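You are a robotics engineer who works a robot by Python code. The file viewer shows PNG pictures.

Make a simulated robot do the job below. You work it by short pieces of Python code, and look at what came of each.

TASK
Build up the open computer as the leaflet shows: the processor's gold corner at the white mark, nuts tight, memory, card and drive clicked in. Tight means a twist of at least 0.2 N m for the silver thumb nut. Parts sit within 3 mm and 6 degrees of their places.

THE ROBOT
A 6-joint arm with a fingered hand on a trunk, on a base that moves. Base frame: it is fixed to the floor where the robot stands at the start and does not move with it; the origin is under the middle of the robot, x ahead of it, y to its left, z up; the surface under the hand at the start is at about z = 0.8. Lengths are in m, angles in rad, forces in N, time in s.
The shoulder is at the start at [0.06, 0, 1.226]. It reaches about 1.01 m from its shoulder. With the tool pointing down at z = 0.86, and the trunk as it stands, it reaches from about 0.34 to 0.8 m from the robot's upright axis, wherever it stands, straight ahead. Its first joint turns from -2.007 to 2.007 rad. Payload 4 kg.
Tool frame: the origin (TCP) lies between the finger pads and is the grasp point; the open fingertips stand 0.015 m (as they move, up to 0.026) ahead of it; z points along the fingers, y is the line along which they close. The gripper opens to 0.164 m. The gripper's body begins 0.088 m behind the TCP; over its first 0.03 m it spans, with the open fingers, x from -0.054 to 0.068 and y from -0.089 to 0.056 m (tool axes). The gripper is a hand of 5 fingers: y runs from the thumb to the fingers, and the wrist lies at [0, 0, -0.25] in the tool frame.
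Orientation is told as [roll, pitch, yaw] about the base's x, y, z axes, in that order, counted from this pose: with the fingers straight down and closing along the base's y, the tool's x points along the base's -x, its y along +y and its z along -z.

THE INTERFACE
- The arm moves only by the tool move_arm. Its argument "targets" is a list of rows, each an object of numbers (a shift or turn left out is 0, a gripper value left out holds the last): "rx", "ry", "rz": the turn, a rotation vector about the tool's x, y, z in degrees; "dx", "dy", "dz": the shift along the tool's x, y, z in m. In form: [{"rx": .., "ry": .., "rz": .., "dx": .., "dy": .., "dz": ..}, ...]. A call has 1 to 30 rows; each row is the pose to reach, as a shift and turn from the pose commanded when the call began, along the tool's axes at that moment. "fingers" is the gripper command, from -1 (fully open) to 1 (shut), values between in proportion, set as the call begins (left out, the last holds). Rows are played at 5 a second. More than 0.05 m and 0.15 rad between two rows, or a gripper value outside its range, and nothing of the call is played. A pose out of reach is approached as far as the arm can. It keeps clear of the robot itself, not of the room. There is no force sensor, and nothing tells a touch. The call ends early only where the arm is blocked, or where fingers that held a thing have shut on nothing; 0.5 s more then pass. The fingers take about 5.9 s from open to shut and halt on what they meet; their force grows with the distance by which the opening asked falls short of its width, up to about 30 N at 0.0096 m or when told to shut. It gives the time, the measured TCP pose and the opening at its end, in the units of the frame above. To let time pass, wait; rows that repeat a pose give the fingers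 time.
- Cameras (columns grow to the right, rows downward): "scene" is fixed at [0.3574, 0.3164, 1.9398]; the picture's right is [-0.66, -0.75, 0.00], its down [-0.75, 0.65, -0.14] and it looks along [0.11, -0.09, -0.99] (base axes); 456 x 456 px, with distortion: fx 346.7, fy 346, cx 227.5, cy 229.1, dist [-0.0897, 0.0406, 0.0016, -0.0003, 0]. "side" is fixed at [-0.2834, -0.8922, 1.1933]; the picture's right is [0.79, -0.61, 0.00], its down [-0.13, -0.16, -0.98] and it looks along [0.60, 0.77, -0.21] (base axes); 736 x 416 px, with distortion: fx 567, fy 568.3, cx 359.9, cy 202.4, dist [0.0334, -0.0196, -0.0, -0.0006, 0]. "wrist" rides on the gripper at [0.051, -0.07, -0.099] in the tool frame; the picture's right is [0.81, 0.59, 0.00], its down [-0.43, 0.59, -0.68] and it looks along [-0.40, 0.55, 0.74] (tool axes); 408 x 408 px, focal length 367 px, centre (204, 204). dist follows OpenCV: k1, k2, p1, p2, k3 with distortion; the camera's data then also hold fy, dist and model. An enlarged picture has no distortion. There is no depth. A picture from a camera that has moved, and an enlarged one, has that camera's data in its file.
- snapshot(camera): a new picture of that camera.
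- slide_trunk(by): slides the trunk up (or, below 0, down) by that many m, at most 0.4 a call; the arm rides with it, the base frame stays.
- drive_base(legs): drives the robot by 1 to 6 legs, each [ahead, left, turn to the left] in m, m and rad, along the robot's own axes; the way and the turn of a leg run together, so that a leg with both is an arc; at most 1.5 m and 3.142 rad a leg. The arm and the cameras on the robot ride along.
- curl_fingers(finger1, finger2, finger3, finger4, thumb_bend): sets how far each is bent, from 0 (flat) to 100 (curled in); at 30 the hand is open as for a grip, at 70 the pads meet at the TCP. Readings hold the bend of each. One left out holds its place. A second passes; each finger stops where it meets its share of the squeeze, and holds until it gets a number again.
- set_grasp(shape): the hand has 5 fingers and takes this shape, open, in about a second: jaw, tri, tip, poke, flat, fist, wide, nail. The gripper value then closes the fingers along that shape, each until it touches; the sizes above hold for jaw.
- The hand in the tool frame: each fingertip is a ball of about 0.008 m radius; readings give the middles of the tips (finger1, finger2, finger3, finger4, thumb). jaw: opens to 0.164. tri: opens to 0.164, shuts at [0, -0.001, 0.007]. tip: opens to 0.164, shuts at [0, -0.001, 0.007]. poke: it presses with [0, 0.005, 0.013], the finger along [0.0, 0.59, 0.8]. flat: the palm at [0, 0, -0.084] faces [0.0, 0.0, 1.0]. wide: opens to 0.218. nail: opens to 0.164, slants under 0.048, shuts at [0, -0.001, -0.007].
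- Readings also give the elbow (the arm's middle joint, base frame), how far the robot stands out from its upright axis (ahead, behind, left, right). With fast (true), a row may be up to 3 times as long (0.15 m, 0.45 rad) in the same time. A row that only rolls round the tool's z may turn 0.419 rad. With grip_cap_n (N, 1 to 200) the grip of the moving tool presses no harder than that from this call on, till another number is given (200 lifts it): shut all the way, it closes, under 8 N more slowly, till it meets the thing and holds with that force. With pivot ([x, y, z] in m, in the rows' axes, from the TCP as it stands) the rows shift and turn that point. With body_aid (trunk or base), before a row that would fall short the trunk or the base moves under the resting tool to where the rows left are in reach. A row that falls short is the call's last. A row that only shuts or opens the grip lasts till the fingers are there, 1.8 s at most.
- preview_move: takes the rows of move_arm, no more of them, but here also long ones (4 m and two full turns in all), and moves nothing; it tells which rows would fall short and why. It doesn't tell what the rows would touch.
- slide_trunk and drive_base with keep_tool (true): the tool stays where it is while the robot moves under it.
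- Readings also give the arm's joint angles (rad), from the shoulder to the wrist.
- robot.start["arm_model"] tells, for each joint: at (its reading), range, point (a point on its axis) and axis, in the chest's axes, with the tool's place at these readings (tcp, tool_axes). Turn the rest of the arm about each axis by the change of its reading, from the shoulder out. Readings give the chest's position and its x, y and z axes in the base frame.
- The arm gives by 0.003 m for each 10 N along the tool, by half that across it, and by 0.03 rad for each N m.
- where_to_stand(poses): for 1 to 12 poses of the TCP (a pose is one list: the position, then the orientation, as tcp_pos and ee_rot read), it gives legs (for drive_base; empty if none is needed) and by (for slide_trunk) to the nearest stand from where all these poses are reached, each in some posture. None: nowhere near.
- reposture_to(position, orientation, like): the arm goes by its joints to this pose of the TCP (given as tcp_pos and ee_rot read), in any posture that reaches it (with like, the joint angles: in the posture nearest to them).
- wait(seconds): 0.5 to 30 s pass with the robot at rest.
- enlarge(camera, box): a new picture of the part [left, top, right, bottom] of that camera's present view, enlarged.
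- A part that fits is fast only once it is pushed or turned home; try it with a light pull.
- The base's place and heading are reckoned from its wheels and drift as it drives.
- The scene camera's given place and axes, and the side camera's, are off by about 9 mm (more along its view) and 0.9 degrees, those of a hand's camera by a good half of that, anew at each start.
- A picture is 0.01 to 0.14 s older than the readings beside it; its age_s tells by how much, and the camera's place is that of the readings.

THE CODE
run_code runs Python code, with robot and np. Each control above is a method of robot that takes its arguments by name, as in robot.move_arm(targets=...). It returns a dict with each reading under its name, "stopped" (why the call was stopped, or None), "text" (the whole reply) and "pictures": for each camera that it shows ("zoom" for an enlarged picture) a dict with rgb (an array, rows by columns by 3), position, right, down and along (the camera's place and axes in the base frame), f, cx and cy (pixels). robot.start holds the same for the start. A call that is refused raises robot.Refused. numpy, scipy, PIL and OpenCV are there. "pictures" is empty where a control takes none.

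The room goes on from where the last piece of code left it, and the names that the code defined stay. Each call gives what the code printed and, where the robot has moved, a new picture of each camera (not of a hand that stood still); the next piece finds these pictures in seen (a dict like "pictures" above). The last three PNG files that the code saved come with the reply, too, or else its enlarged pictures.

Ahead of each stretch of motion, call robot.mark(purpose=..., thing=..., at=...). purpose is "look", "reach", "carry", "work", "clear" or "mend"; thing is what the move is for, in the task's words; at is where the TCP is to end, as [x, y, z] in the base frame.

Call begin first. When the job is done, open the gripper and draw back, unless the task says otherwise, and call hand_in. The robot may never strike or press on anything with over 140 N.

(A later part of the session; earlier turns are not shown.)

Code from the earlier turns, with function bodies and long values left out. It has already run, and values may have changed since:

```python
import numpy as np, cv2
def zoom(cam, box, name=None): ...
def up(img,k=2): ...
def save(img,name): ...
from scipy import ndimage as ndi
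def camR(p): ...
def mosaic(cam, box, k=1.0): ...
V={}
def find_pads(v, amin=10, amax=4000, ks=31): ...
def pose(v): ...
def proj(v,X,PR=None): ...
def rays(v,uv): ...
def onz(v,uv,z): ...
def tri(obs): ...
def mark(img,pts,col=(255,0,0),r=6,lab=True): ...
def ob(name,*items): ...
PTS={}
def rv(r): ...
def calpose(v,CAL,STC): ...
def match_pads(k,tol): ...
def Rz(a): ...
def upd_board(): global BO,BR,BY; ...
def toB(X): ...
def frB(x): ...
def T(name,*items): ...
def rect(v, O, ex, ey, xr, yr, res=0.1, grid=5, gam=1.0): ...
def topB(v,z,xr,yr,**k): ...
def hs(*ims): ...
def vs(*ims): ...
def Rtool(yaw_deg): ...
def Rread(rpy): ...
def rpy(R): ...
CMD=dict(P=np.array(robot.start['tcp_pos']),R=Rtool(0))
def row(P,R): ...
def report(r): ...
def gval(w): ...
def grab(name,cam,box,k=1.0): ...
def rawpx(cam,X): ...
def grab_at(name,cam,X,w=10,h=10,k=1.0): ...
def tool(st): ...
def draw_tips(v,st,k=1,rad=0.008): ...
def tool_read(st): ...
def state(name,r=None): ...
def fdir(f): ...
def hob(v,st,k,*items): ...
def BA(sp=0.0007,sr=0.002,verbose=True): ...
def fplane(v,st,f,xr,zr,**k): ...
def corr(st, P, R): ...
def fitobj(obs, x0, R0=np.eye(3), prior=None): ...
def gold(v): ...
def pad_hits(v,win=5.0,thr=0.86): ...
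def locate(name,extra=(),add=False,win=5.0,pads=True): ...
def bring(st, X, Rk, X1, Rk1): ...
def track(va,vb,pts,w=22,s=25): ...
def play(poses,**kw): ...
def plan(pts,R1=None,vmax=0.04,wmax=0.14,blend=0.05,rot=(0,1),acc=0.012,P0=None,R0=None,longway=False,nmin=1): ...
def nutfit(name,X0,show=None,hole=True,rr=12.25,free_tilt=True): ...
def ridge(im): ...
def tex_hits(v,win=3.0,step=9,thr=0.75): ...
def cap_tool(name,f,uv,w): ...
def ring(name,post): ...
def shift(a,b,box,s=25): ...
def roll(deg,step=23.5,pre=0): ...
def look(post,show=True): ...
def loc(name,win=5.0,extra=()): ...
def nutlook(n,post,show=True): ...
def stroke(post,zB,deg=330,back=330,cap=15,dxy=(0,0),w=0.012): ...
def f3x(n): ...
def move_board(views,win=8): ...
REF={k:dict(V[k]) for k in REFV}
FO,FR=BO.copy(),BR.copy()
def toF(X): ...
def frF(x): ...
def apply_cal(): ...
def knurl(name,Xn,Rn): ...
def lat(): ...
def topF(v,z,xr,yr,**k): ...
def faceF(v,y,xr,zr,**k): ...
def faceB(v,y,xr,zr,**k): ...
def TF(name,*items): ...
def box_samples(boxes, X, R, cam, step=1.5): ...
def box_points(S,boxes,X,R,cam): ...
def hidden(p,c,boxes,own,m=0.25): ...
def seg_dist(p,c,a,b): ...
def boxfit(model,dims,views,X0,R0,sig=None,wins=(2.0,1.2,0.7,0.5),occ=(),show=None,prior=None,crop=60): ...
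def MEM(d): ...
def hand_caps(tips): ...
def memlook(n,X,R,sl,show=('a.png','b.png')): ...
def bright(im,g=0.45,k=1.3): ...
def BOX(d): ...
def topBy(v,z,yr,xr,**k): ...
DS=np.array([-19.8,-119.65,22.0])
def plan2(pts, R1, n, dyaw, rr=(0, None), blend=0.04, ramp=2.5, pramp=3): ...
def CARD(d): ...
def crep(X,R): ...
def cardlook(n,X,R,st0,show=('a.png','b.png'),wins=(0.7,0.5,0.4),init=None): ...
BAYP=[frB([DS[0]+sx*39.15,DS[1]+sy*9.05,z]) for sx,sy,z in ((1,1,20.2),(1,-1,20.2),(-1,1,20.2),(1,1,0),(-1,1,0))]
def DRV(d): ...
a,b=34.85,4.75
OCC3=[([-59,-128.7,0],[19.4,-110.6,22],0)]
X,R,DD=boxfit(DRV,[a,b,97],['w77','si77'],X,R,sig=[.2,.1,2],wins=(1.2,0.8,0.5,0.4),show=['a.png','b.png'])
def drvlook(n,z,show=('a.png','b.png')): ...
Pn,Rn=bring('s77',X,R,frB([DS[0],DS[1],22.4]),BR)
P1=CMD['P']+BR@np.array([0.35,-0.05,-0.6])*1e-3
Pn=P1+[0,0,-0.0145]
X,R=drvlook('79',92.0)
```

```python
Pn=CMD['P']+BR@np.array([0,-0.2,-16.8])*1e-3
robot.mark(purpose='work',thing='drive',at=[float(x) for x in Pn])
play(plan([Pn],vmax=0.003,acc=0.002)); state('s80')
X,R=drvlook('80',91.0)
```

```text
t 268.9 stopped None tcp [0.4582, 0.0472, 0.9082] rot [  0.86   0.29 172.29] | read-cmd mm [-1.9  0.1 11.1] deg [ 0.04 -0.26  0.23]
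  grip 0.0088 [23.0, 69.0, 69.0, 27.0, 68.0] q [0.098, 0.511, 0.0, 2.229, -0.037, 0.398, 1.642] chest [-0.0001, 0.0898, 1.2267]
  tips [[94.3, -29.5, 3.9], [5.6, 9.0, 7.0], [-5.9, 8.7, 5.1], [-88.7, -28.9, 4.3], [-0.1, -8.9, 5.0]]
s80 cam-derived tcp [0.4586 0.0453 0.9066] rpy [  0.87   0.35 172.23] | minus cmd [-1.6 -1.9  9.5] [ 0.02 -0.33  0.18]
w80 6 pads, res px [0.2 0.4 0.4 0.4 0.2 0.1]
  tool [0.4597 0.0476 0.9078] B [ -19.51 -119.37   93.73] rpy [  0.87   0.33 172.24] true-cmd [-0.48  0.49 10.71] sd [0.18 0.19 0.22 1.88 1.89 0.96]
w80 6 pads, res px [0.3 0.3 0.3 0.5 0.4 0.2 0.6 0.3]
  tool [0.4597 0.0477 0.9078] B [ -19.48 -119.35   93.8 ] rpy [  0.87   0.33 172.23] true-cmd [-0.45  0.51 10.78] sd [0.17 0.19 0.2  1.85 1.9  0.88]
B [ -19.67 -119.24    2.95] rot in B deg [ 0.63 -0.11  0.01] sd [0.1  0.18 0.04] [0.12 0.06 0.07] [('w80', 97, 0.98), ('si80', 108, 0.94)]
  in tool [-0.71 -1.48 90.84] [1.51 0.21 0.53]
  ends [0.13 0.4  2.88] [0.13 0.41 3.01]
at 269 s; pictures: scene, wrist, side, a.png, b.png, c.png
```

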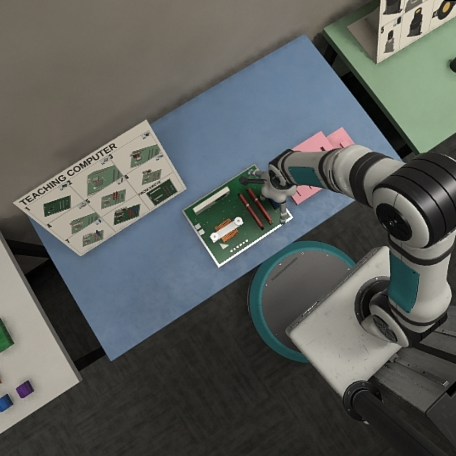

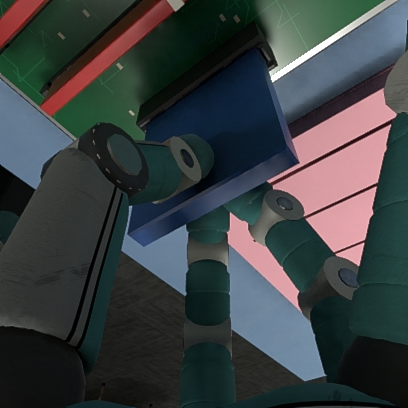

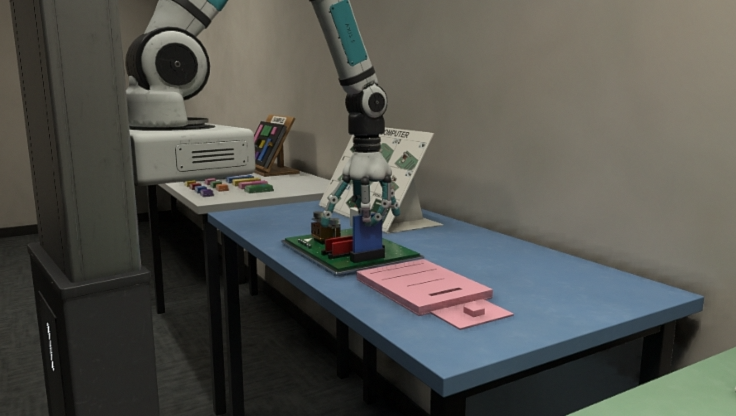

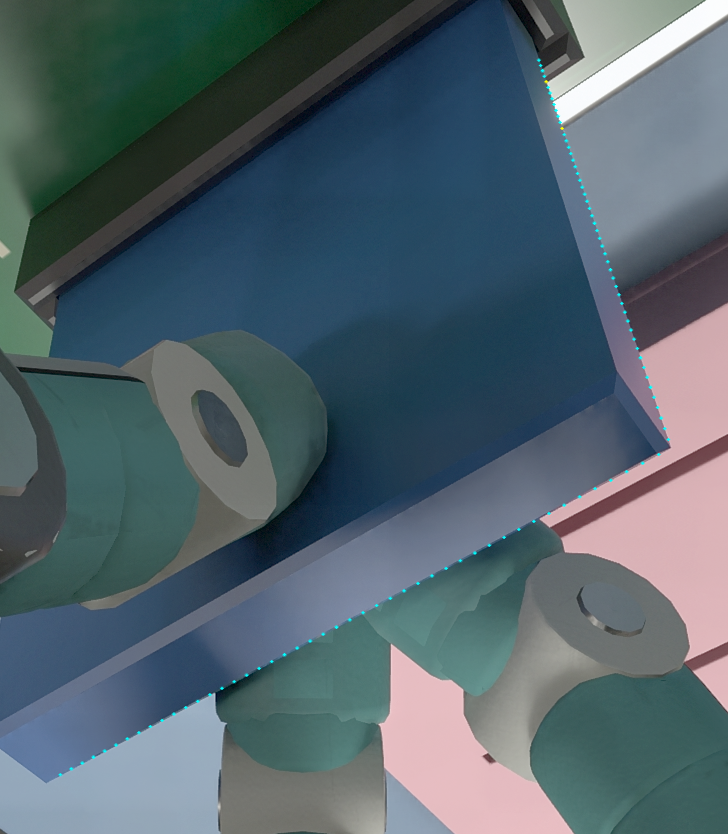

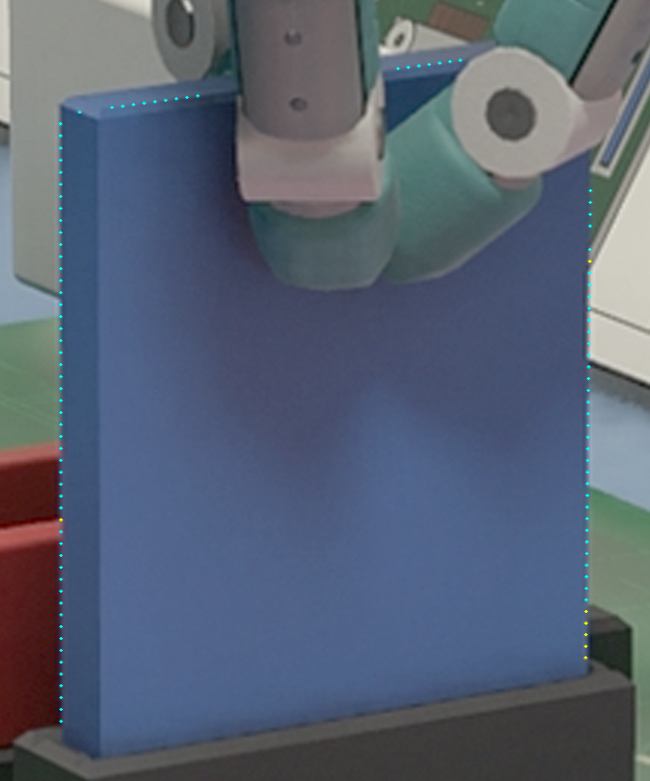

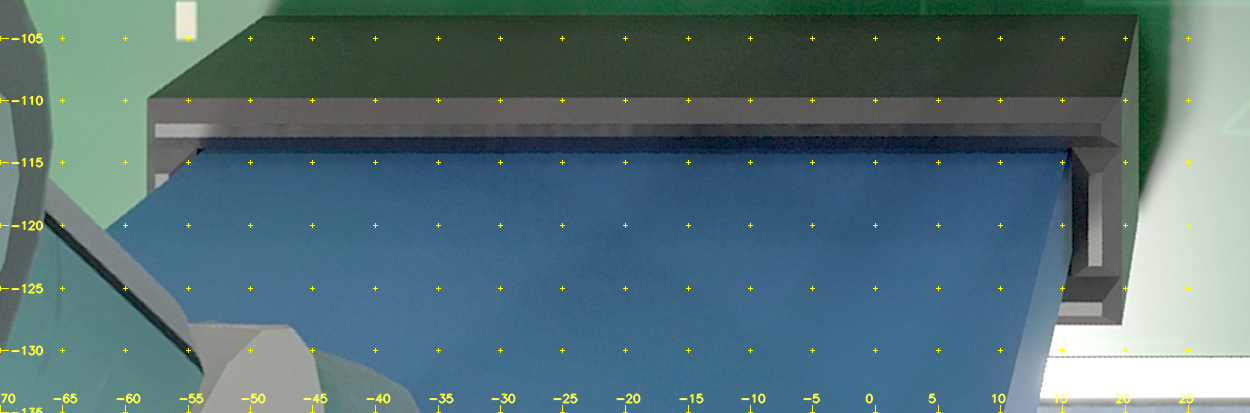

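```python
from scipy.signal import find_peaks
def yprof(v,z,xr,yr,res=0.02):
    im=np.sqrt(topB(v,z,xr,yr,res=res,grid=0).astype(float)).mean(1); ys=np.arange(yr[1],yr[0],-res)-res/2
    g=np.linalg.norm(ndi.gaussian_filter1d(im,4,axis=0,order=1),axis=1); p,_=find_peaks(g,prominence=g.max()*0.06)
    print(np.round(toB(v['P']),1),[(round(float(ys[i]),2),round(float(g[i]/g.max()),2)) for i in p])
yprof(REF['w0'],22,(9,14),(-136,-108)); yprof(REF['w0b'],22,(9,14),(-136,-108))
yprof(V['sc75'],22,(-45,5),(-132,-102)); yprof(V['sc53'],22,(-45,5),(-132,-102))
yprof(V['w66'],22,(5,14),(-132,-85)); yprof(V['w77'],22,(-40,0),(-116,-100))
save(vs(bright(topB(REF['w0'],22,(-10,25),(-137,-108),res=0.04,grid=2),0.5,1.3),bright(topB(V['sc75'],22,(-10,25),(-132,-103),res=0.04,grid=2),0.5,1.3)),'a.png')
```

```text
[   3.9 -235.8  399.6] [(-110.43, 0.18), (-110.99, 1.0), (-111.37, 0.11), (-111.89, 0.69), (-112.29, 0.08), (-112.99, 0.52), (-113.37, 0.07), (-115.03, 0.67), (-115.41, 0.1), (-120.15, 0.11), (-120.51, 0.7), (-125.25, 0.31), (-125.87, 0.09), (-126.25, 0.83), (-126.65, 0.07), (-127.37, 0.53), (-129.31, 0.27), (-134.35, 0.21), (-135.07, 0.15)]
[   3.9 -235.8  399.6] [(-110.41, 0.12), (-110.99, 1.0), (-111.29, 0.11), (-111.91, 0.68), (-112.99, 0.52), (-115.01, 0.64), (-120.27, 0.1), (-120.55, 0.71), (-125.25, 0.31), (-126.29, 0.82), (-127.35, 0.51), (-129.31, 0.26), (-134.35, 0.14), (-134.99, 0.13)]
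[-158.   142.1 1124.8] [(-104.65, 0.08), (-105.63, 0.55), (-106.39, 0.18), (-110.07, 0.28), (-111.05, 0.25), (-111.87, 0.86), (-113.11, 0.88), (-113.97, 0.46), (-119.21, 0.1), (-120.45, 1.0), (-120.97, 0.57), (-123.55, 0.16), (-124.31, 0.56), (-125.41, 0.3), (-126.21, 0.85), (-127.49, 0.78), (-128.35, 0.61)]
[-158.   142.1 1124.8] [(-104.67, 0.09), (-105.63, 0.53), (-106.39, 0.19), (-110.07, 0.26), (-111.05, 0.22), (-111.89, 0.79), (-113.11, 0.84), (-113.95, 0.34), (-119.21, 0.11), (-120.45, 1.0), (-120.97, 0.56), (-123.55, 0.15), (-124.31, 0.54), (-125.41, 0.24), (-126.25, 0.71), (-127.49, 0.75), (-128.35, 0.59)]
[ 33.6  -4.1 138.7] [(-85.87, 0.27), (-93.57, 0.09), (-109.07, 0.43), (-111.91, 0.72), (-113.13, 1.0), (-122.93, 0.11), (-123.21, 0.66), (-126.29, 0.55), (-127.33, 0.33)]
[ 32.1 -47.1 228.9] [(-104.45, 0.64), (-110.05, 0.99), (-111.99, 0.1), (-112.21, 0.09), (-113.07, 1.0), (-113.35, 0.09), (-113.93, 0.12), (-114.19, 0.58), (-115.39, 0.13)]
at 269 s; pictures: a.png
```

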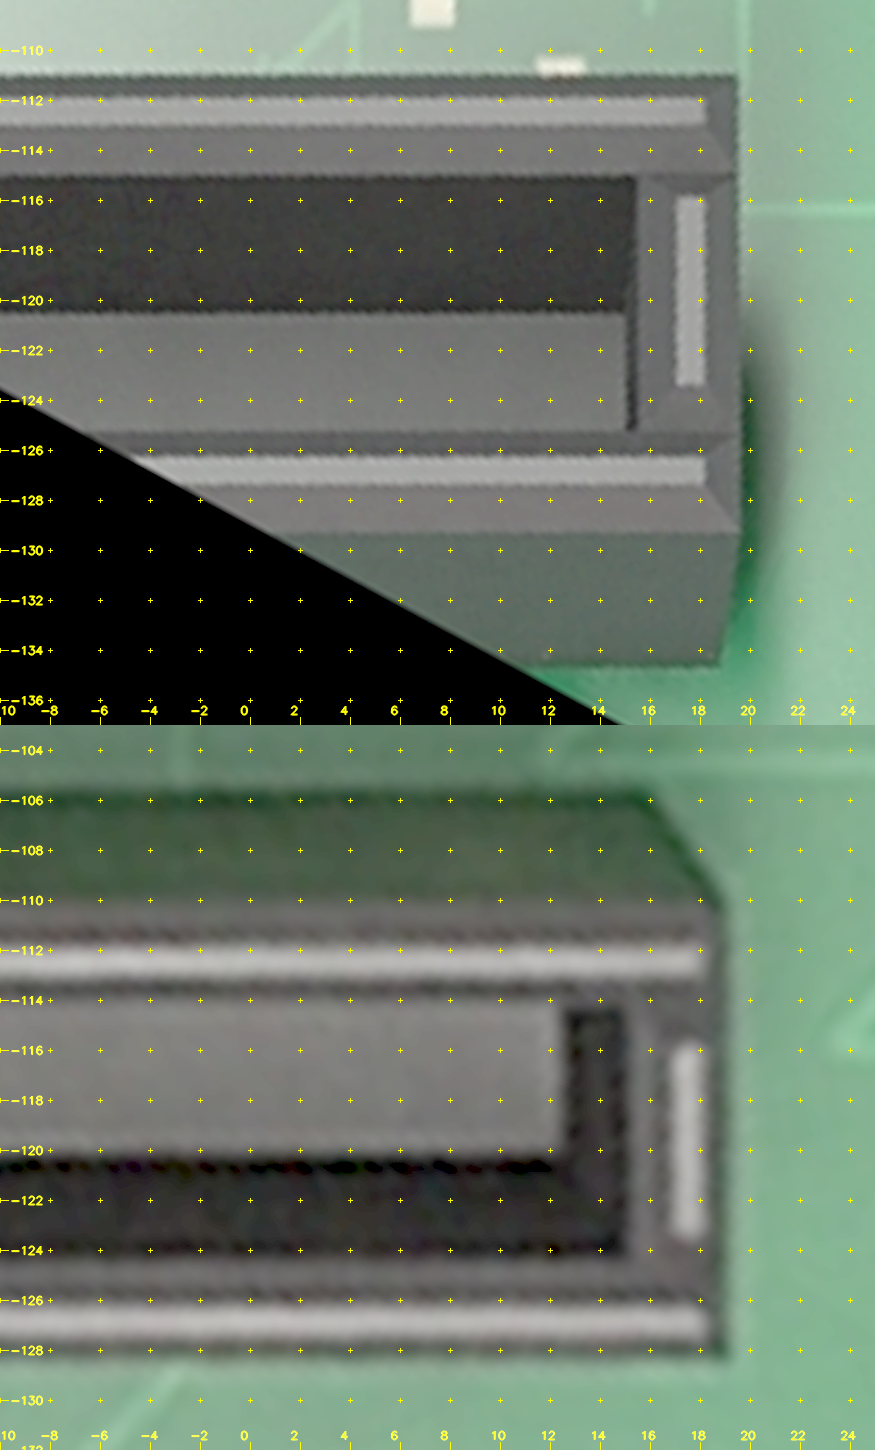

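```python
Pn=CMD['P']+[0,0,-0.0045]
robot.mark(purpose='work',thing='drive',at=[float(x) for x in Pn])
play(plan([Pn],vmax=0.002,acc=0.002)); state('s81')
X,R=drvlook('81',90.0)
save(hs(*[bright(faceB(V[k],DS[1]-4.75,(-62,-42),(92,108),res=0.04,grid=2),0.6,1.1) for k in ('si79','si80','si81')]),'c.png')
```

```text
t 269.8 stopped None tcp [0.4592, 0.0476, 0.9077] rot [  0.86   0.34 172.17] | read-cmd mm [-0.9  0.5 15.1] deg [ 0.04 -0.32  0.12]
  grip 0.0089 [23.0, 69.0, 69.0, 27.0, 68.0] q [0.098, 0.515, 0.0, 2.225, -0.037, 0.396, 1.642] chest [-0.0004, 0.0904, 1.2266]
  tips [[94.3, -29.5, 3.9], [4.8, 10.2, 6.0], [-5.9, 9.8, 5.3], [-88.7, -28.9, 4.3], [-0.1, -8.9, 5.0]]
s81 cam-derived tcp [0.4588 0.0459 0.9075] rpy [  0.95   0.44 172.23] | minus cmd [-1.3 -1.2 14.9] [-0.07 -0.4   0.18]
w81 6 pads, res px [0.1 0.5 0.3 0.3 0.2 0.1]
  tool [0.4598 0.048  0.907 ] B [ -19.37 -119.02   93.02] rpy [  0.95   0.42 172.27] true-cmd [-0.29  0.81 14.5 ] sd [0.18 0.19 0.21 1.88 1.89 0.97]
w81 6 pads, res px [0.3 0.3 0.2 0.4 0.5 0.2 0.5 0.3]
  tool [0.4599 0.048  0.9071] B [ -19.34 -119.     93.08] rpy [  0.95   0.41 172.26] true-cmd [-0.26  0.83 14.57] sd [0.17 0.19 0.2  1.85 1.9  0.88]
B [ -19.7  -119.36    2.92] rot in B deg [ 0.57 -0.1   0.01] sd [0.09 0.18 0.04] [0.12 0.06 0.07] [('w81', 97, 1.0), ('si81', 108, 0.94)]
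  in tool [-1.   -1.13 90.15] [1.52 0.31 0.5 ]
  ends [0.1  0.28 2.86] [0.1  0.3  2.98]
at 270 s; pictures: scene, wrist, side, a.png, b.png, c.png
```

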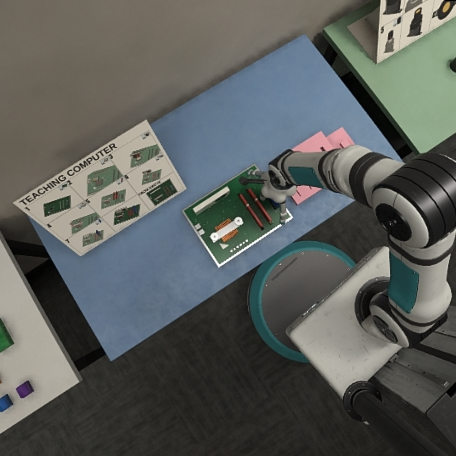

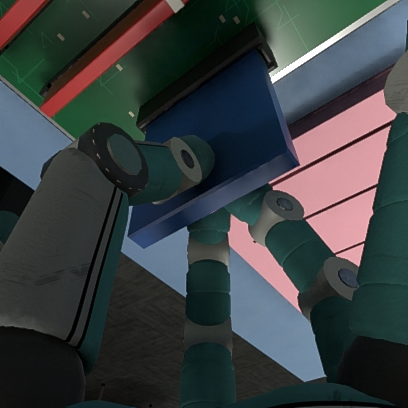

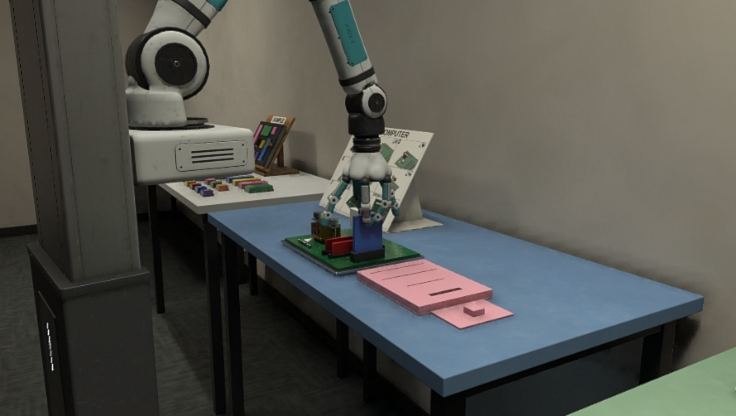

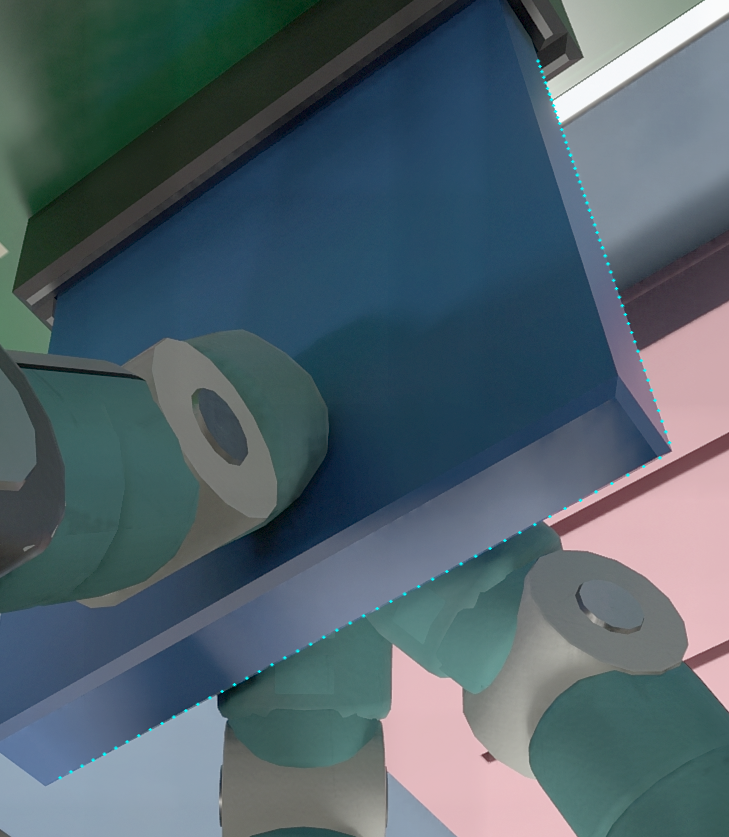

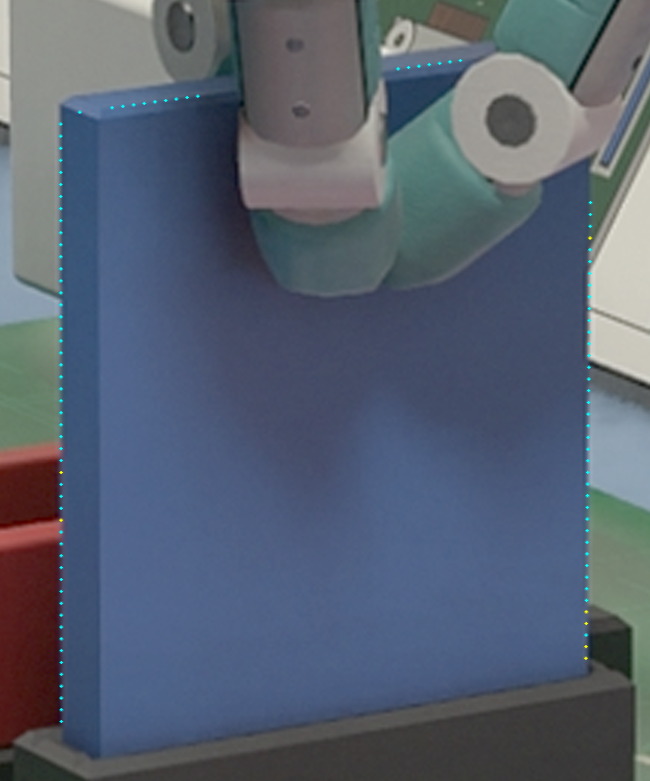

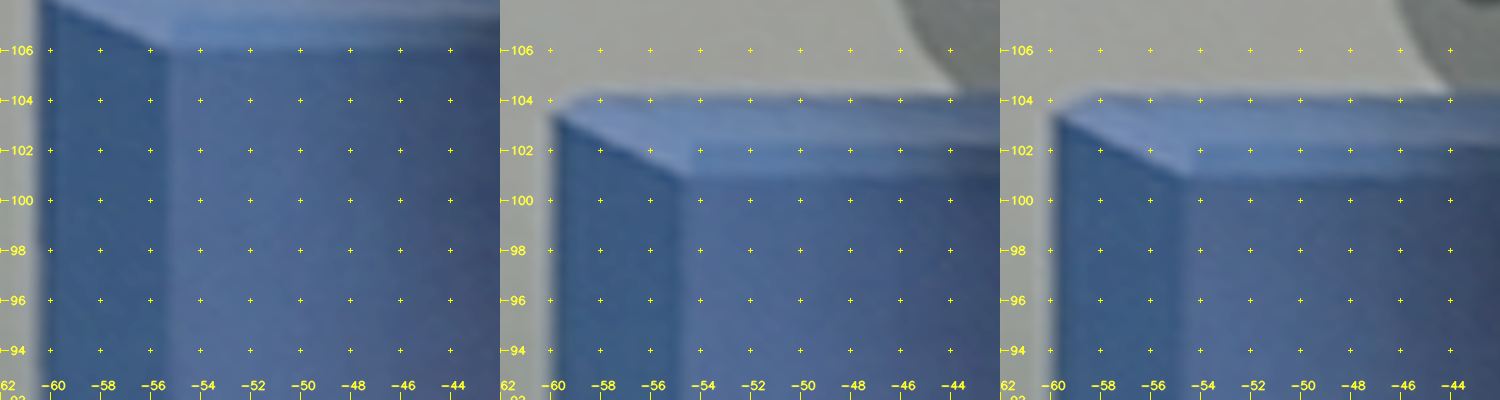

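```python
def zprof(v,y,xr,zr,res=0.02):
    im=faceB(v,y,xr,zr,res=res,grid=0).astype(float).mean(1); zs=np.arange(zr[1],zr[0],-res)-res/2
    g=np.linalg.norm(ndi.gaussian_filter1d(im,8,axis=0,order=1),axis=1); p,_=find_peaks(g,prominence=g.max()*0.1)
    print([(round(float(zs[i]),2),round(float(g[i]/g.max()),2)) for i in p])
zprof(V['si77'],-123.95,(-53,-44),(28,35)); zprof(V['si77'],-125.55,(-53,-44),(125,135))
zprof(V['si78'],-124.3,(-53,-44),(19,26)); zprof(V['si78'],-124.6,(-53,-44),(116,126))
zprof(V['si81'],-125.05,(-53,-47),(97,107))
Pn=CMD['P'].copy(); Pn[2]=frB([0,0,96.8])[2]
robot.mark(purpose='work',thing='drive',at=[float(x) for x in Pn])
play(plan([Pn],vmax=0.006,acc=0.003)); state('s82')
X,R=drvlook('82',92.0,show=None); zprof(V['si82'],toB(X+R@[-0.03,-0.00474,0.098])[1],(-53,-47),(97,107))
```

```text
[(31.49, 1.0)]
[(134.35, 0.27), (132.79, 0.93), (130.89, 0.86), (129.63, 1.0)]
[(22.47, 1.0), (21.31, 0.73), (19.21, 0.21)]
[(123.61, 1.0), (121.77, 0.76), (120.57, 0.76)]
[(104.39, 1.0), (102.41, 0.3), (101.13, 0.53)]
t 271.3 stopped None tcp [0.4586, 0.0467, 0.9107] rot [  0.8   -0.11 172.23] | read-cmd mm [-1.5 -0.4 -0.1] deg [0.16 0.13 0.17]
  grip 0.0084 [23.0, 69.0, 69.0, 27.0, 68.0] q [0.098, 0.501, 0.0, 2.232, -0.035, 0.41, 1.639] chest [0.0025, 0.0907, 1.2256]
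  tips [[94.3, -29.5, 3.9], [6.0, 10.2, 6.3], [-5.4, 10.0, 5.4], [-88.7, -28.9, 4.3], [-0.1, -8.9, 5.0]]
s82 cam-derived tcp [0.4582 0.047  0.9081] rpy [  0.79  -0.12 172.13] | minus cmd [-2.  -0.1 -2.7] [0.17 0.13 0.07]
w82 6 pads, res px [0.1 0.5 0.3 0.4 0.1 0. ]
  tool [0.4597 0.0476 0.9092] B [ -19.46 -119.37   95.18] rpy [  0.79  -0.15 172.2 ] true-cmd [-0.43  0.48 -1.62] sd [0.18 0.19 0.22 1.89 1.94 1.  ]
w82 6 pads, res px [0.2 0.5 0.2 0.5 0.3 0.2 0.5]
  tool [0.4597 0.0476 0.9092] B [ -19.46 -119.36   95.22] rpy [  0.8   -0.15 172.19] true-cmd [-0.42  0.49 -1.58] sd [0.18 0.19 0.21 1.86 1.93 0.94]
B [ -19.75 -119.55    3.86] rot in B deg [ 0.06  0.08 -0.07] sd [0.1  0.18 0.13] [0.14 0.08 0.06] [('w82', 102, 0.96), ('si82', 94, 0.97)]
  in tool [-0.04 -1.07 91.35] [ 0.86 -0.08  0.49]
  ends [0.05 0.14 3.91] [0.05 0.06 3.81]
[(104.21, 1.0), (102.25, 0.25), (100.95, 0.58)]
at 271 s; pictures: scene, wrist, side, c.png
```

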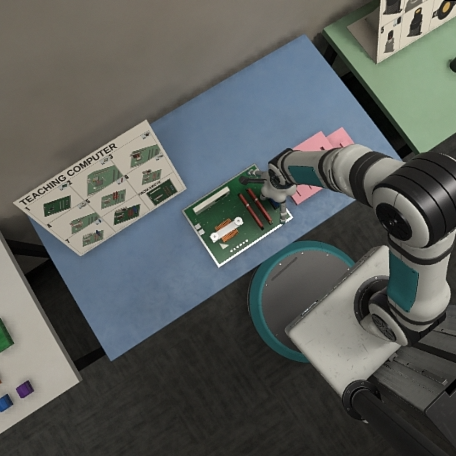

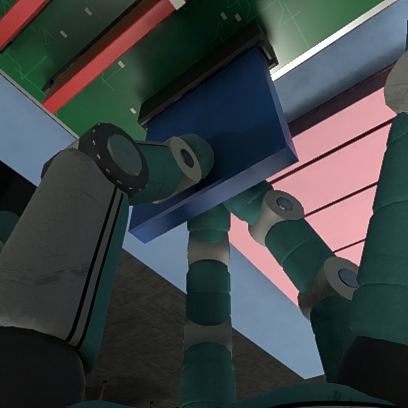

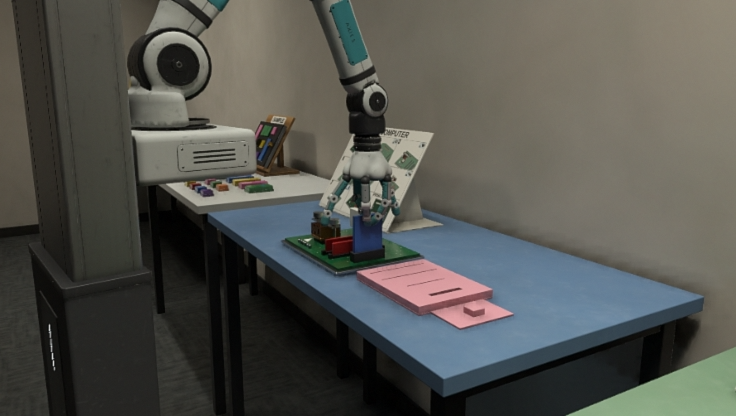

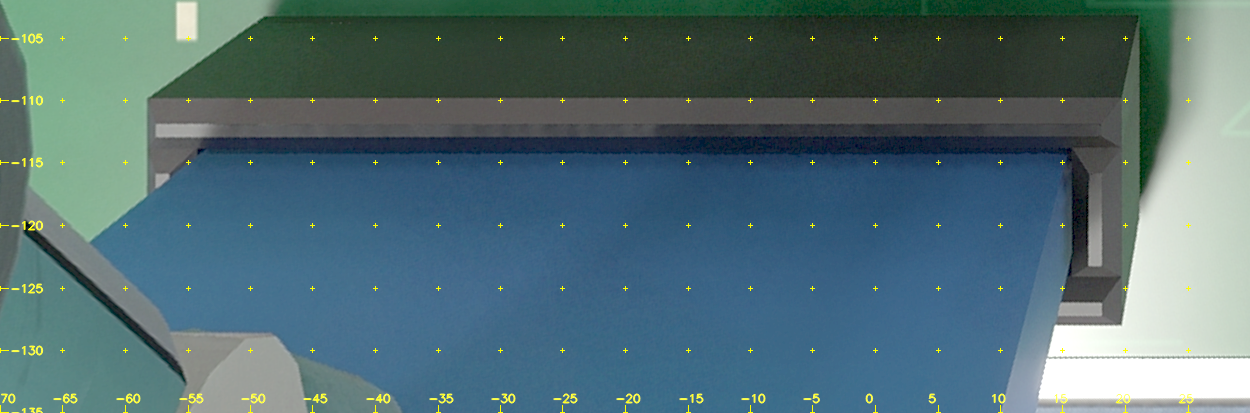

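```python
U=frB([-19.2,-119.8,150]); E=frB([-40,-250,215])
robot.mark(purpose='clear',thing='drive',at=[float(x) for x in E])
play([(CMD['P'],CMD['R'])]*4+plan([U,E],vmax=0.03,acc=0.007,blend=0.025),fingers=-1.0); state('s83')
grab('sc83','scene',[175,160,300,272]); v=grab('si83','side',[278,195,401,280]); move_board(['sc83','si83']); apply_cal(); print(BO,np.degrees(BY))
save(up(V['sc83']['rgb'],1.6),'a.png'); save(up(bright(V['si83']['rgb'],0.6,1.05),2),'b.png')
def yz(v,O,Rm,x,yr,zr,**k): return rect(v,O+Rm@np.array([x,0,0])*1e-3,-Rm[:,1],[0,0,1],(-yr[1],-yr[0]),zr,**k)
save(vs(*[bright(yz(V[k],O,Rm,-29.8,(-10,150),(34,73),res=0.1,grid=5),0.6,1.1) for k,O,Rm in (('si22',FO,FR),('si33',FO,FR),('si40',FO,FR),('si83',BO,BR))]),'c.png')
```

```text
t 277.8 stopped None tcp [0.4221, -0.0801, 1.0305] rot [  1.09  -0.11 172.17] | read-cmd mm [-0.7 -0.7  1.5] deg [-0.13  0.17  0.12]
  grip 0.1636 [0.0, 30.0, 30.0, 0.0, 30.0] q [0.428, 0.195, 0.0, 2.243, -0.028, 0.7, 1.299] chest [-0.0001, 0.0901, 1.226]
  tips [[111.1, -36.5, -8.5], [52.8, 72.5, 7.0], [-53.3, 72.6, 7.1], [-113.4, -36.6, -10.8], [0.6, -90.2, 5.7]]
s83 cam-derived tcp [ 0.4201 -0.0813  1.0302] rpy [  1.06  -0.23 172.1 ] | minus cmd [-2.7 -1.9  1.2] [-0.08  0.28  0.05]
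32 shift mm [-0.013  -0.0004] deg -0.009222394072072178 med res 0.042225984326663024
39 shift mm [ 0.0058 -0.0071] deg 0.011072432822237842 med res 0.03674952520367469
[0.4941 0.1636 0.814 ] -7.255886832091872
at 278 s; pictures: scene, wrist, side, a.png, b.png, c.png
```

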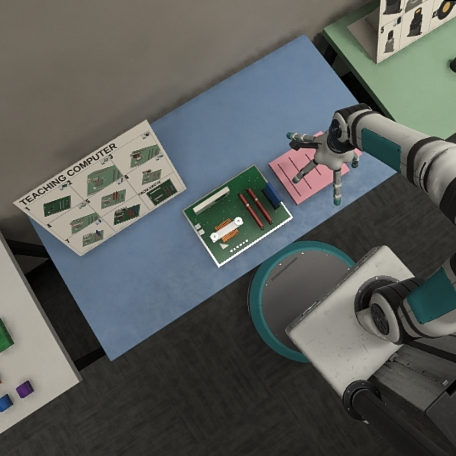

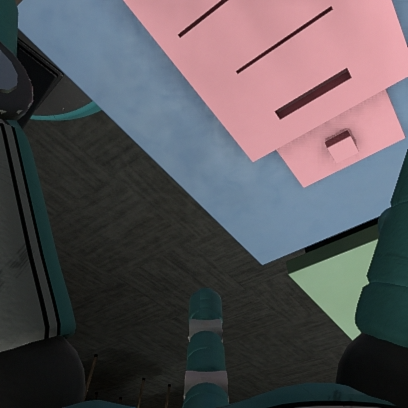

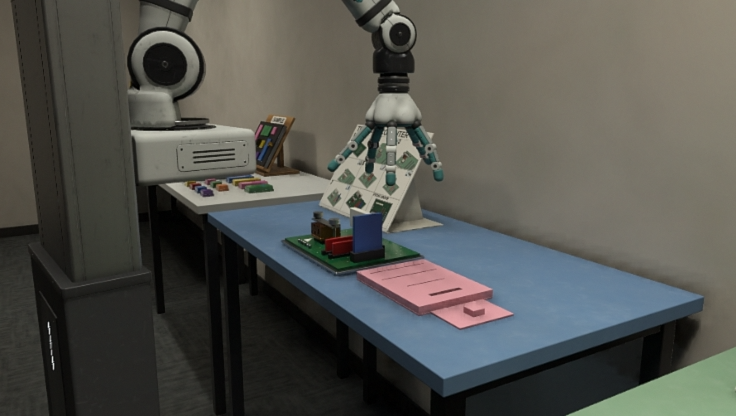

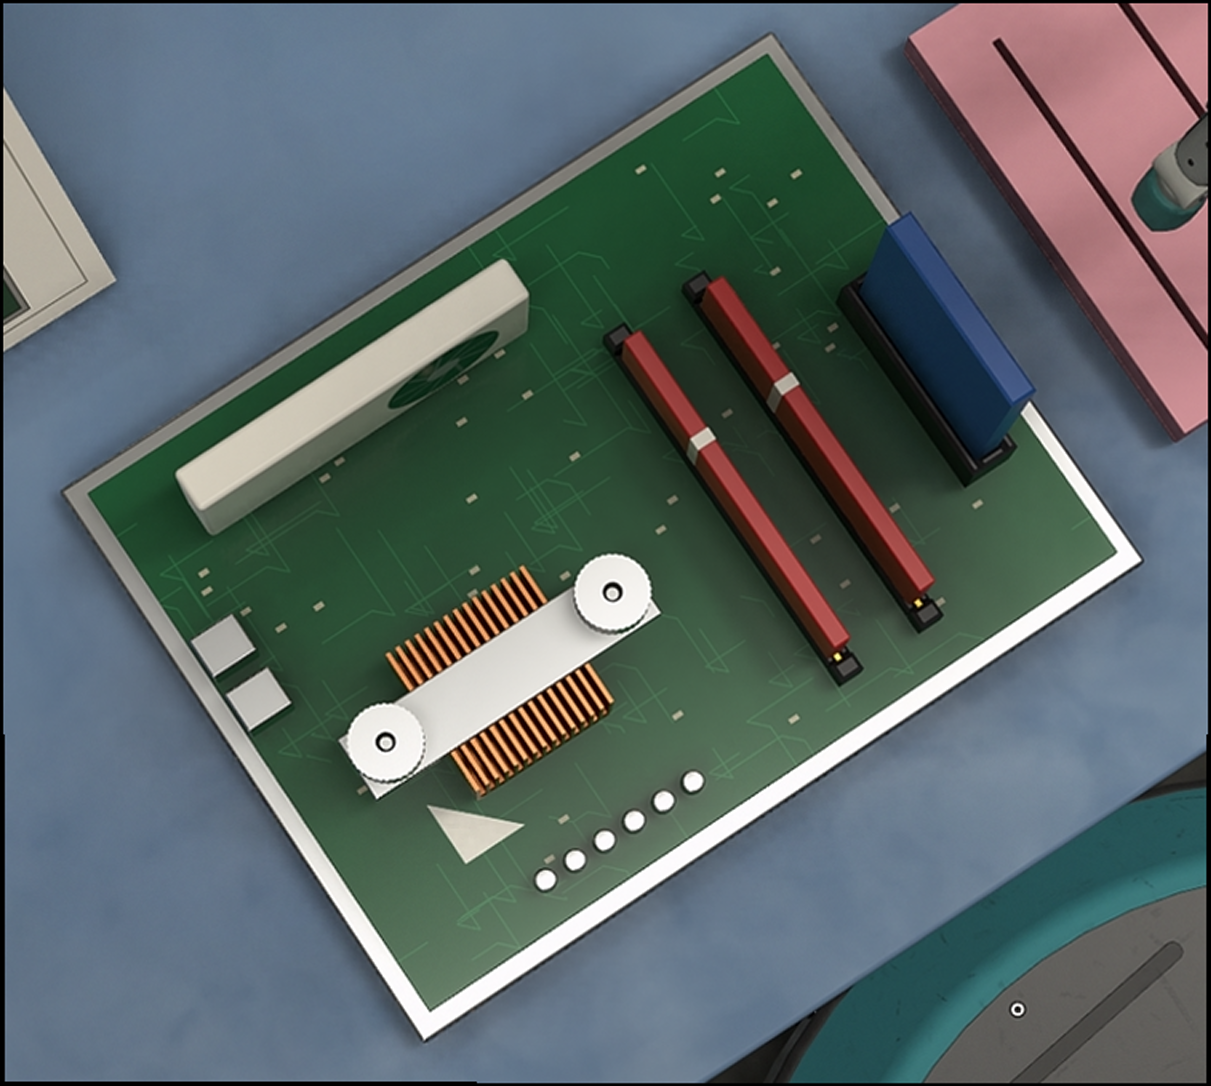

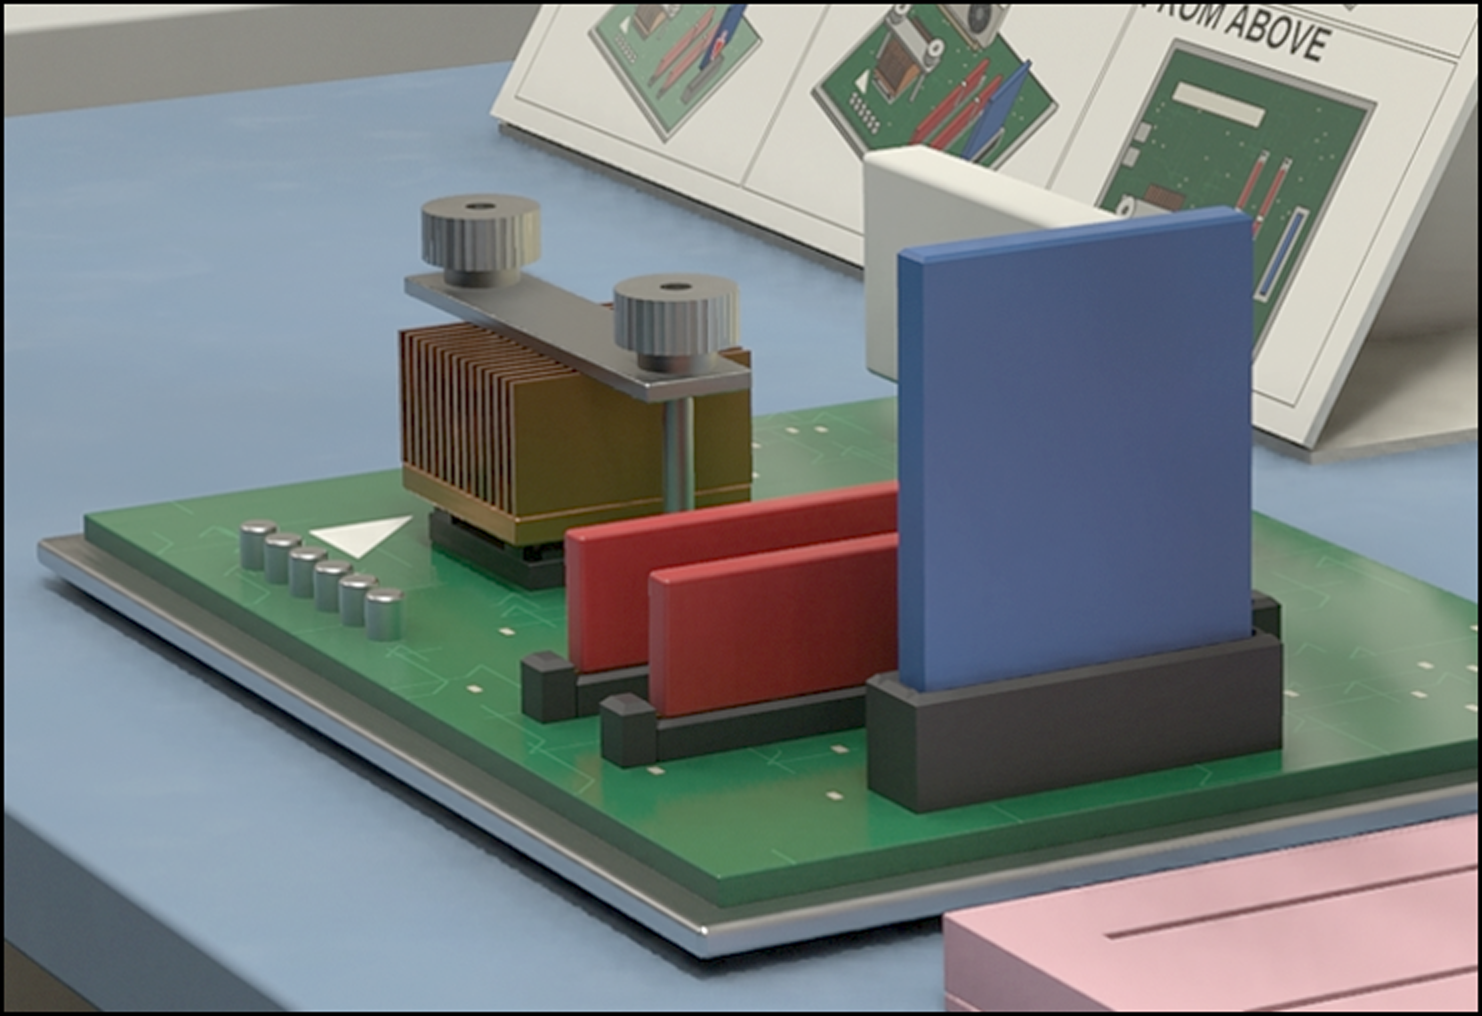

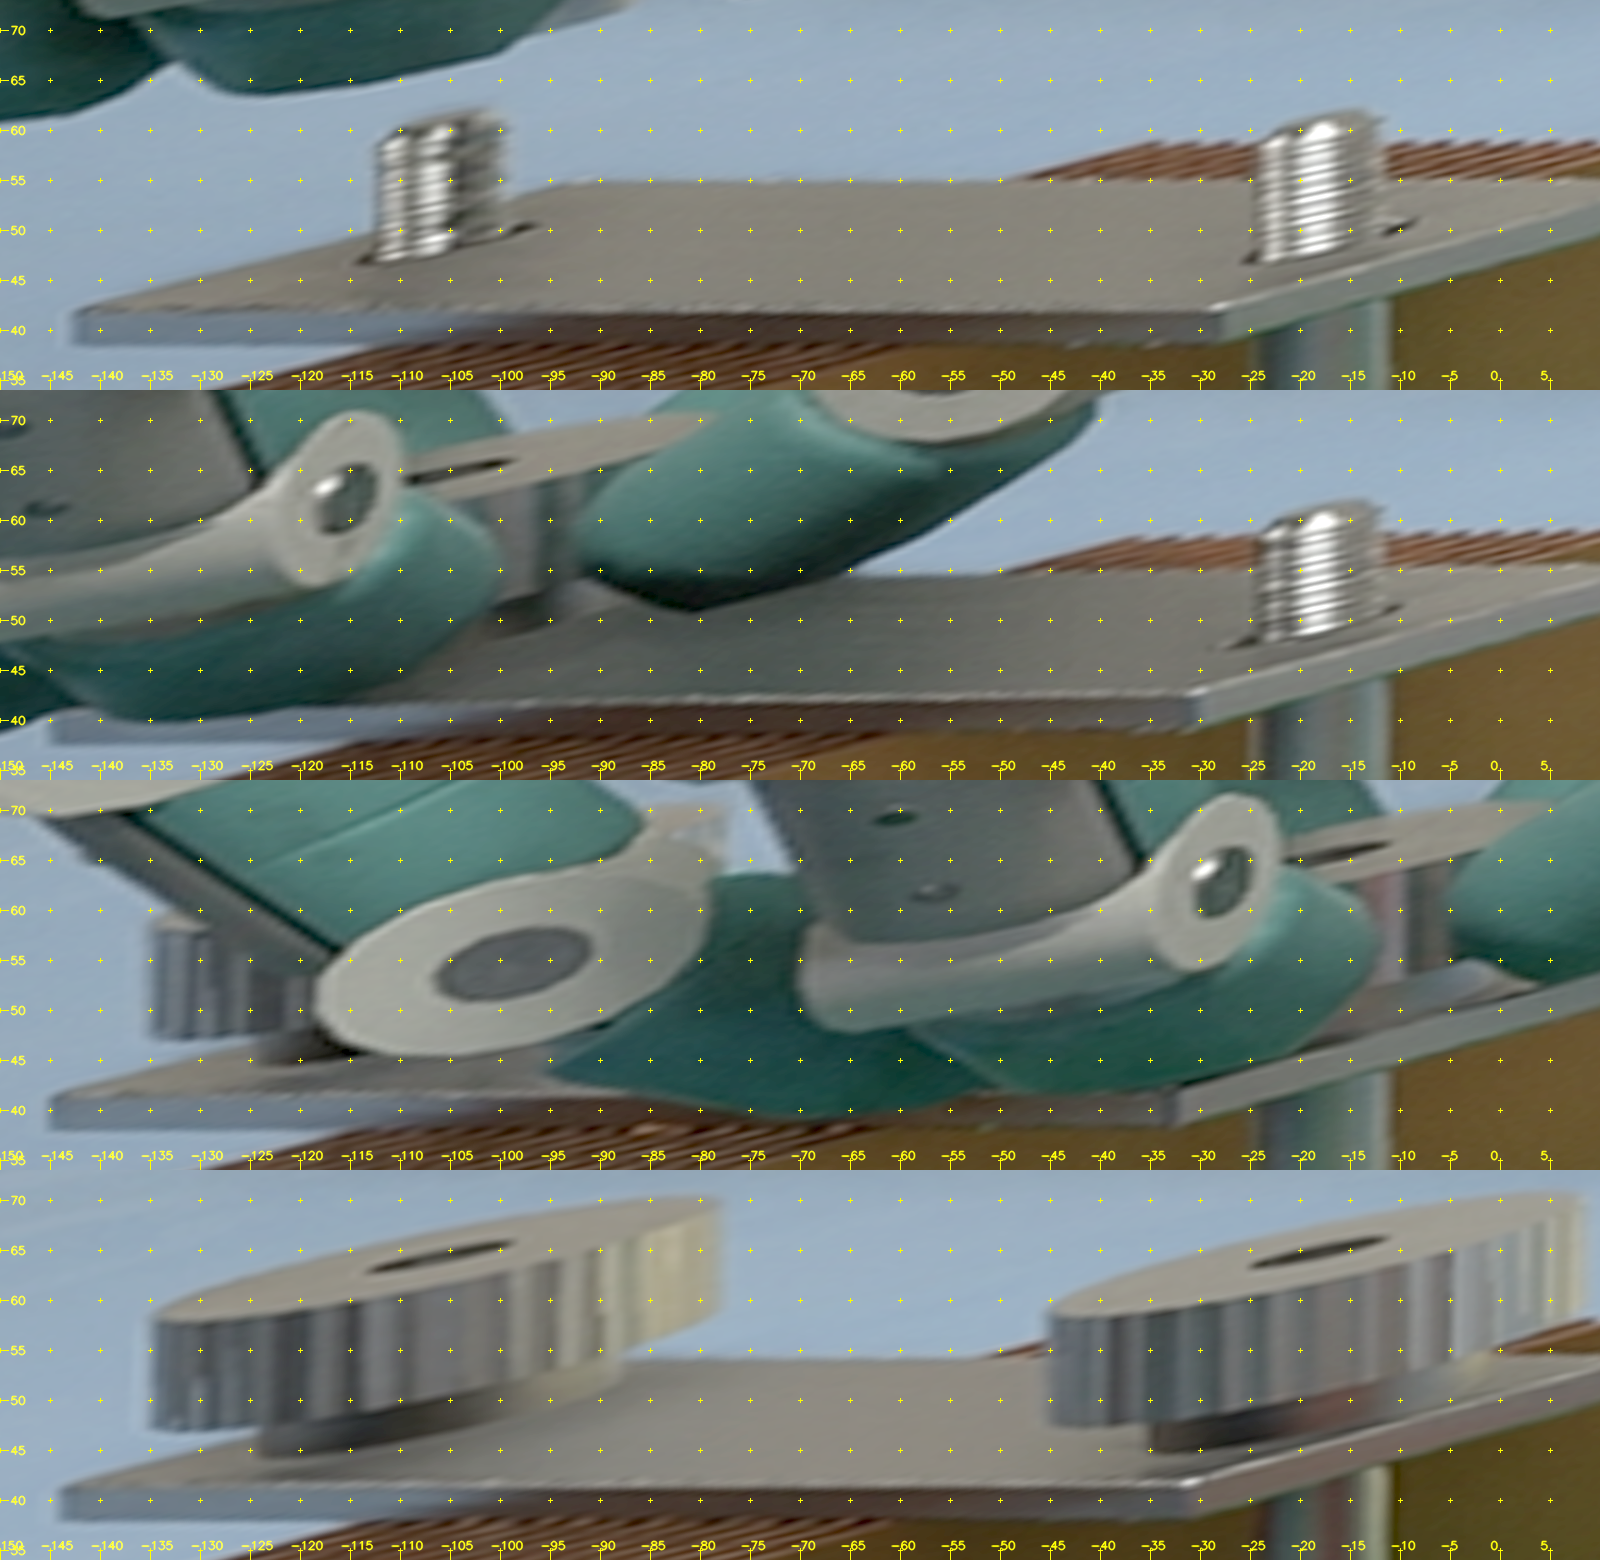

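```python
def front(v,X,xr,zr,**k):
    d=X-v['P']; ex=np.array([d[1],-d[0],0]); ex/=np.linalg.norm(ex); O=X.copy(); O[2]=BO[2]; return rect(v,O,ex,[0,0,1],xr,zr,**k)
PA,PB=PTS['postA'],PTS['postB']
def avg(name,cam,X,n=6):
    vs_=[grab_at(name,cam,X) for i in range(n)]; v=vs_[-1]; v['rgb']=np.mean([u['rgb'] for u in vs_],0).round().astype(np.uint8); return v
v=avg('sn83','side',(PA+PB)/2)
save(hs(*[bright(front(v,P,(-18,18),(38,71),res=0.045,grid=2),0.6,1.25) for P in (PA,PB)]),'a.png')
def BAR(d): return [([-d[0],-d[1],-d[2]],[d[0],d[1],0],0.6)]
NO=[([p[0]-12.6,p[1]-12.6,53],[p[0]+12.6,p[1]+12.6,65],0) for p in (toB(PA),toB(PB))]
X,R,BD=boxfit(BAR,[11,55.8,4],['sn83','sc83'],frB([-30.7,62,48.5]),BR,sig=[1,1,.5],wins=(1.5,0.8,0.5,0.4),occ=NO,show=['b.png','c.png'])
print([k for k in V if V[k]['cam']!='wrist' and not k.startswith('si')])
```

```text
B [-30.31  63.03  48.67] rot in B deg [-0.32 -1.07 -0.28] sd [0.05 0.21 0.08] [0.07 0.39 0.08] [('sn83', 120, 0.77), ('sc83', 99, 1.0)]
  in tool [   9.32 -318.43  161.63] [ 0.74 -1.31  0.34]
  dims [11.49 56.14  4.11] [0.03 0.29 0.15]
['sc0', 'sc_b1', 'sc_b2', 'sc_p1', 'sc_p2', 'sc_cool', 'sc_nut1', 'sc_nut2', 'sc1', 'sc6', 'ri23', 'ri24', 'ri25', 'ri26', 'sc42', 'sc52', 'sc53', 'sc55', 'sc56', 'sc57', 'sc58', 'sc59', 'sc60', 'sc63', 'sc64', 'sc65', 'sc66', 'lf67', 'sc67b', 'sc70', 'sc75', 'sc77', 'sc83', 'sn83']
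at 278 s; pictures: a.png, b.png, c.png
```

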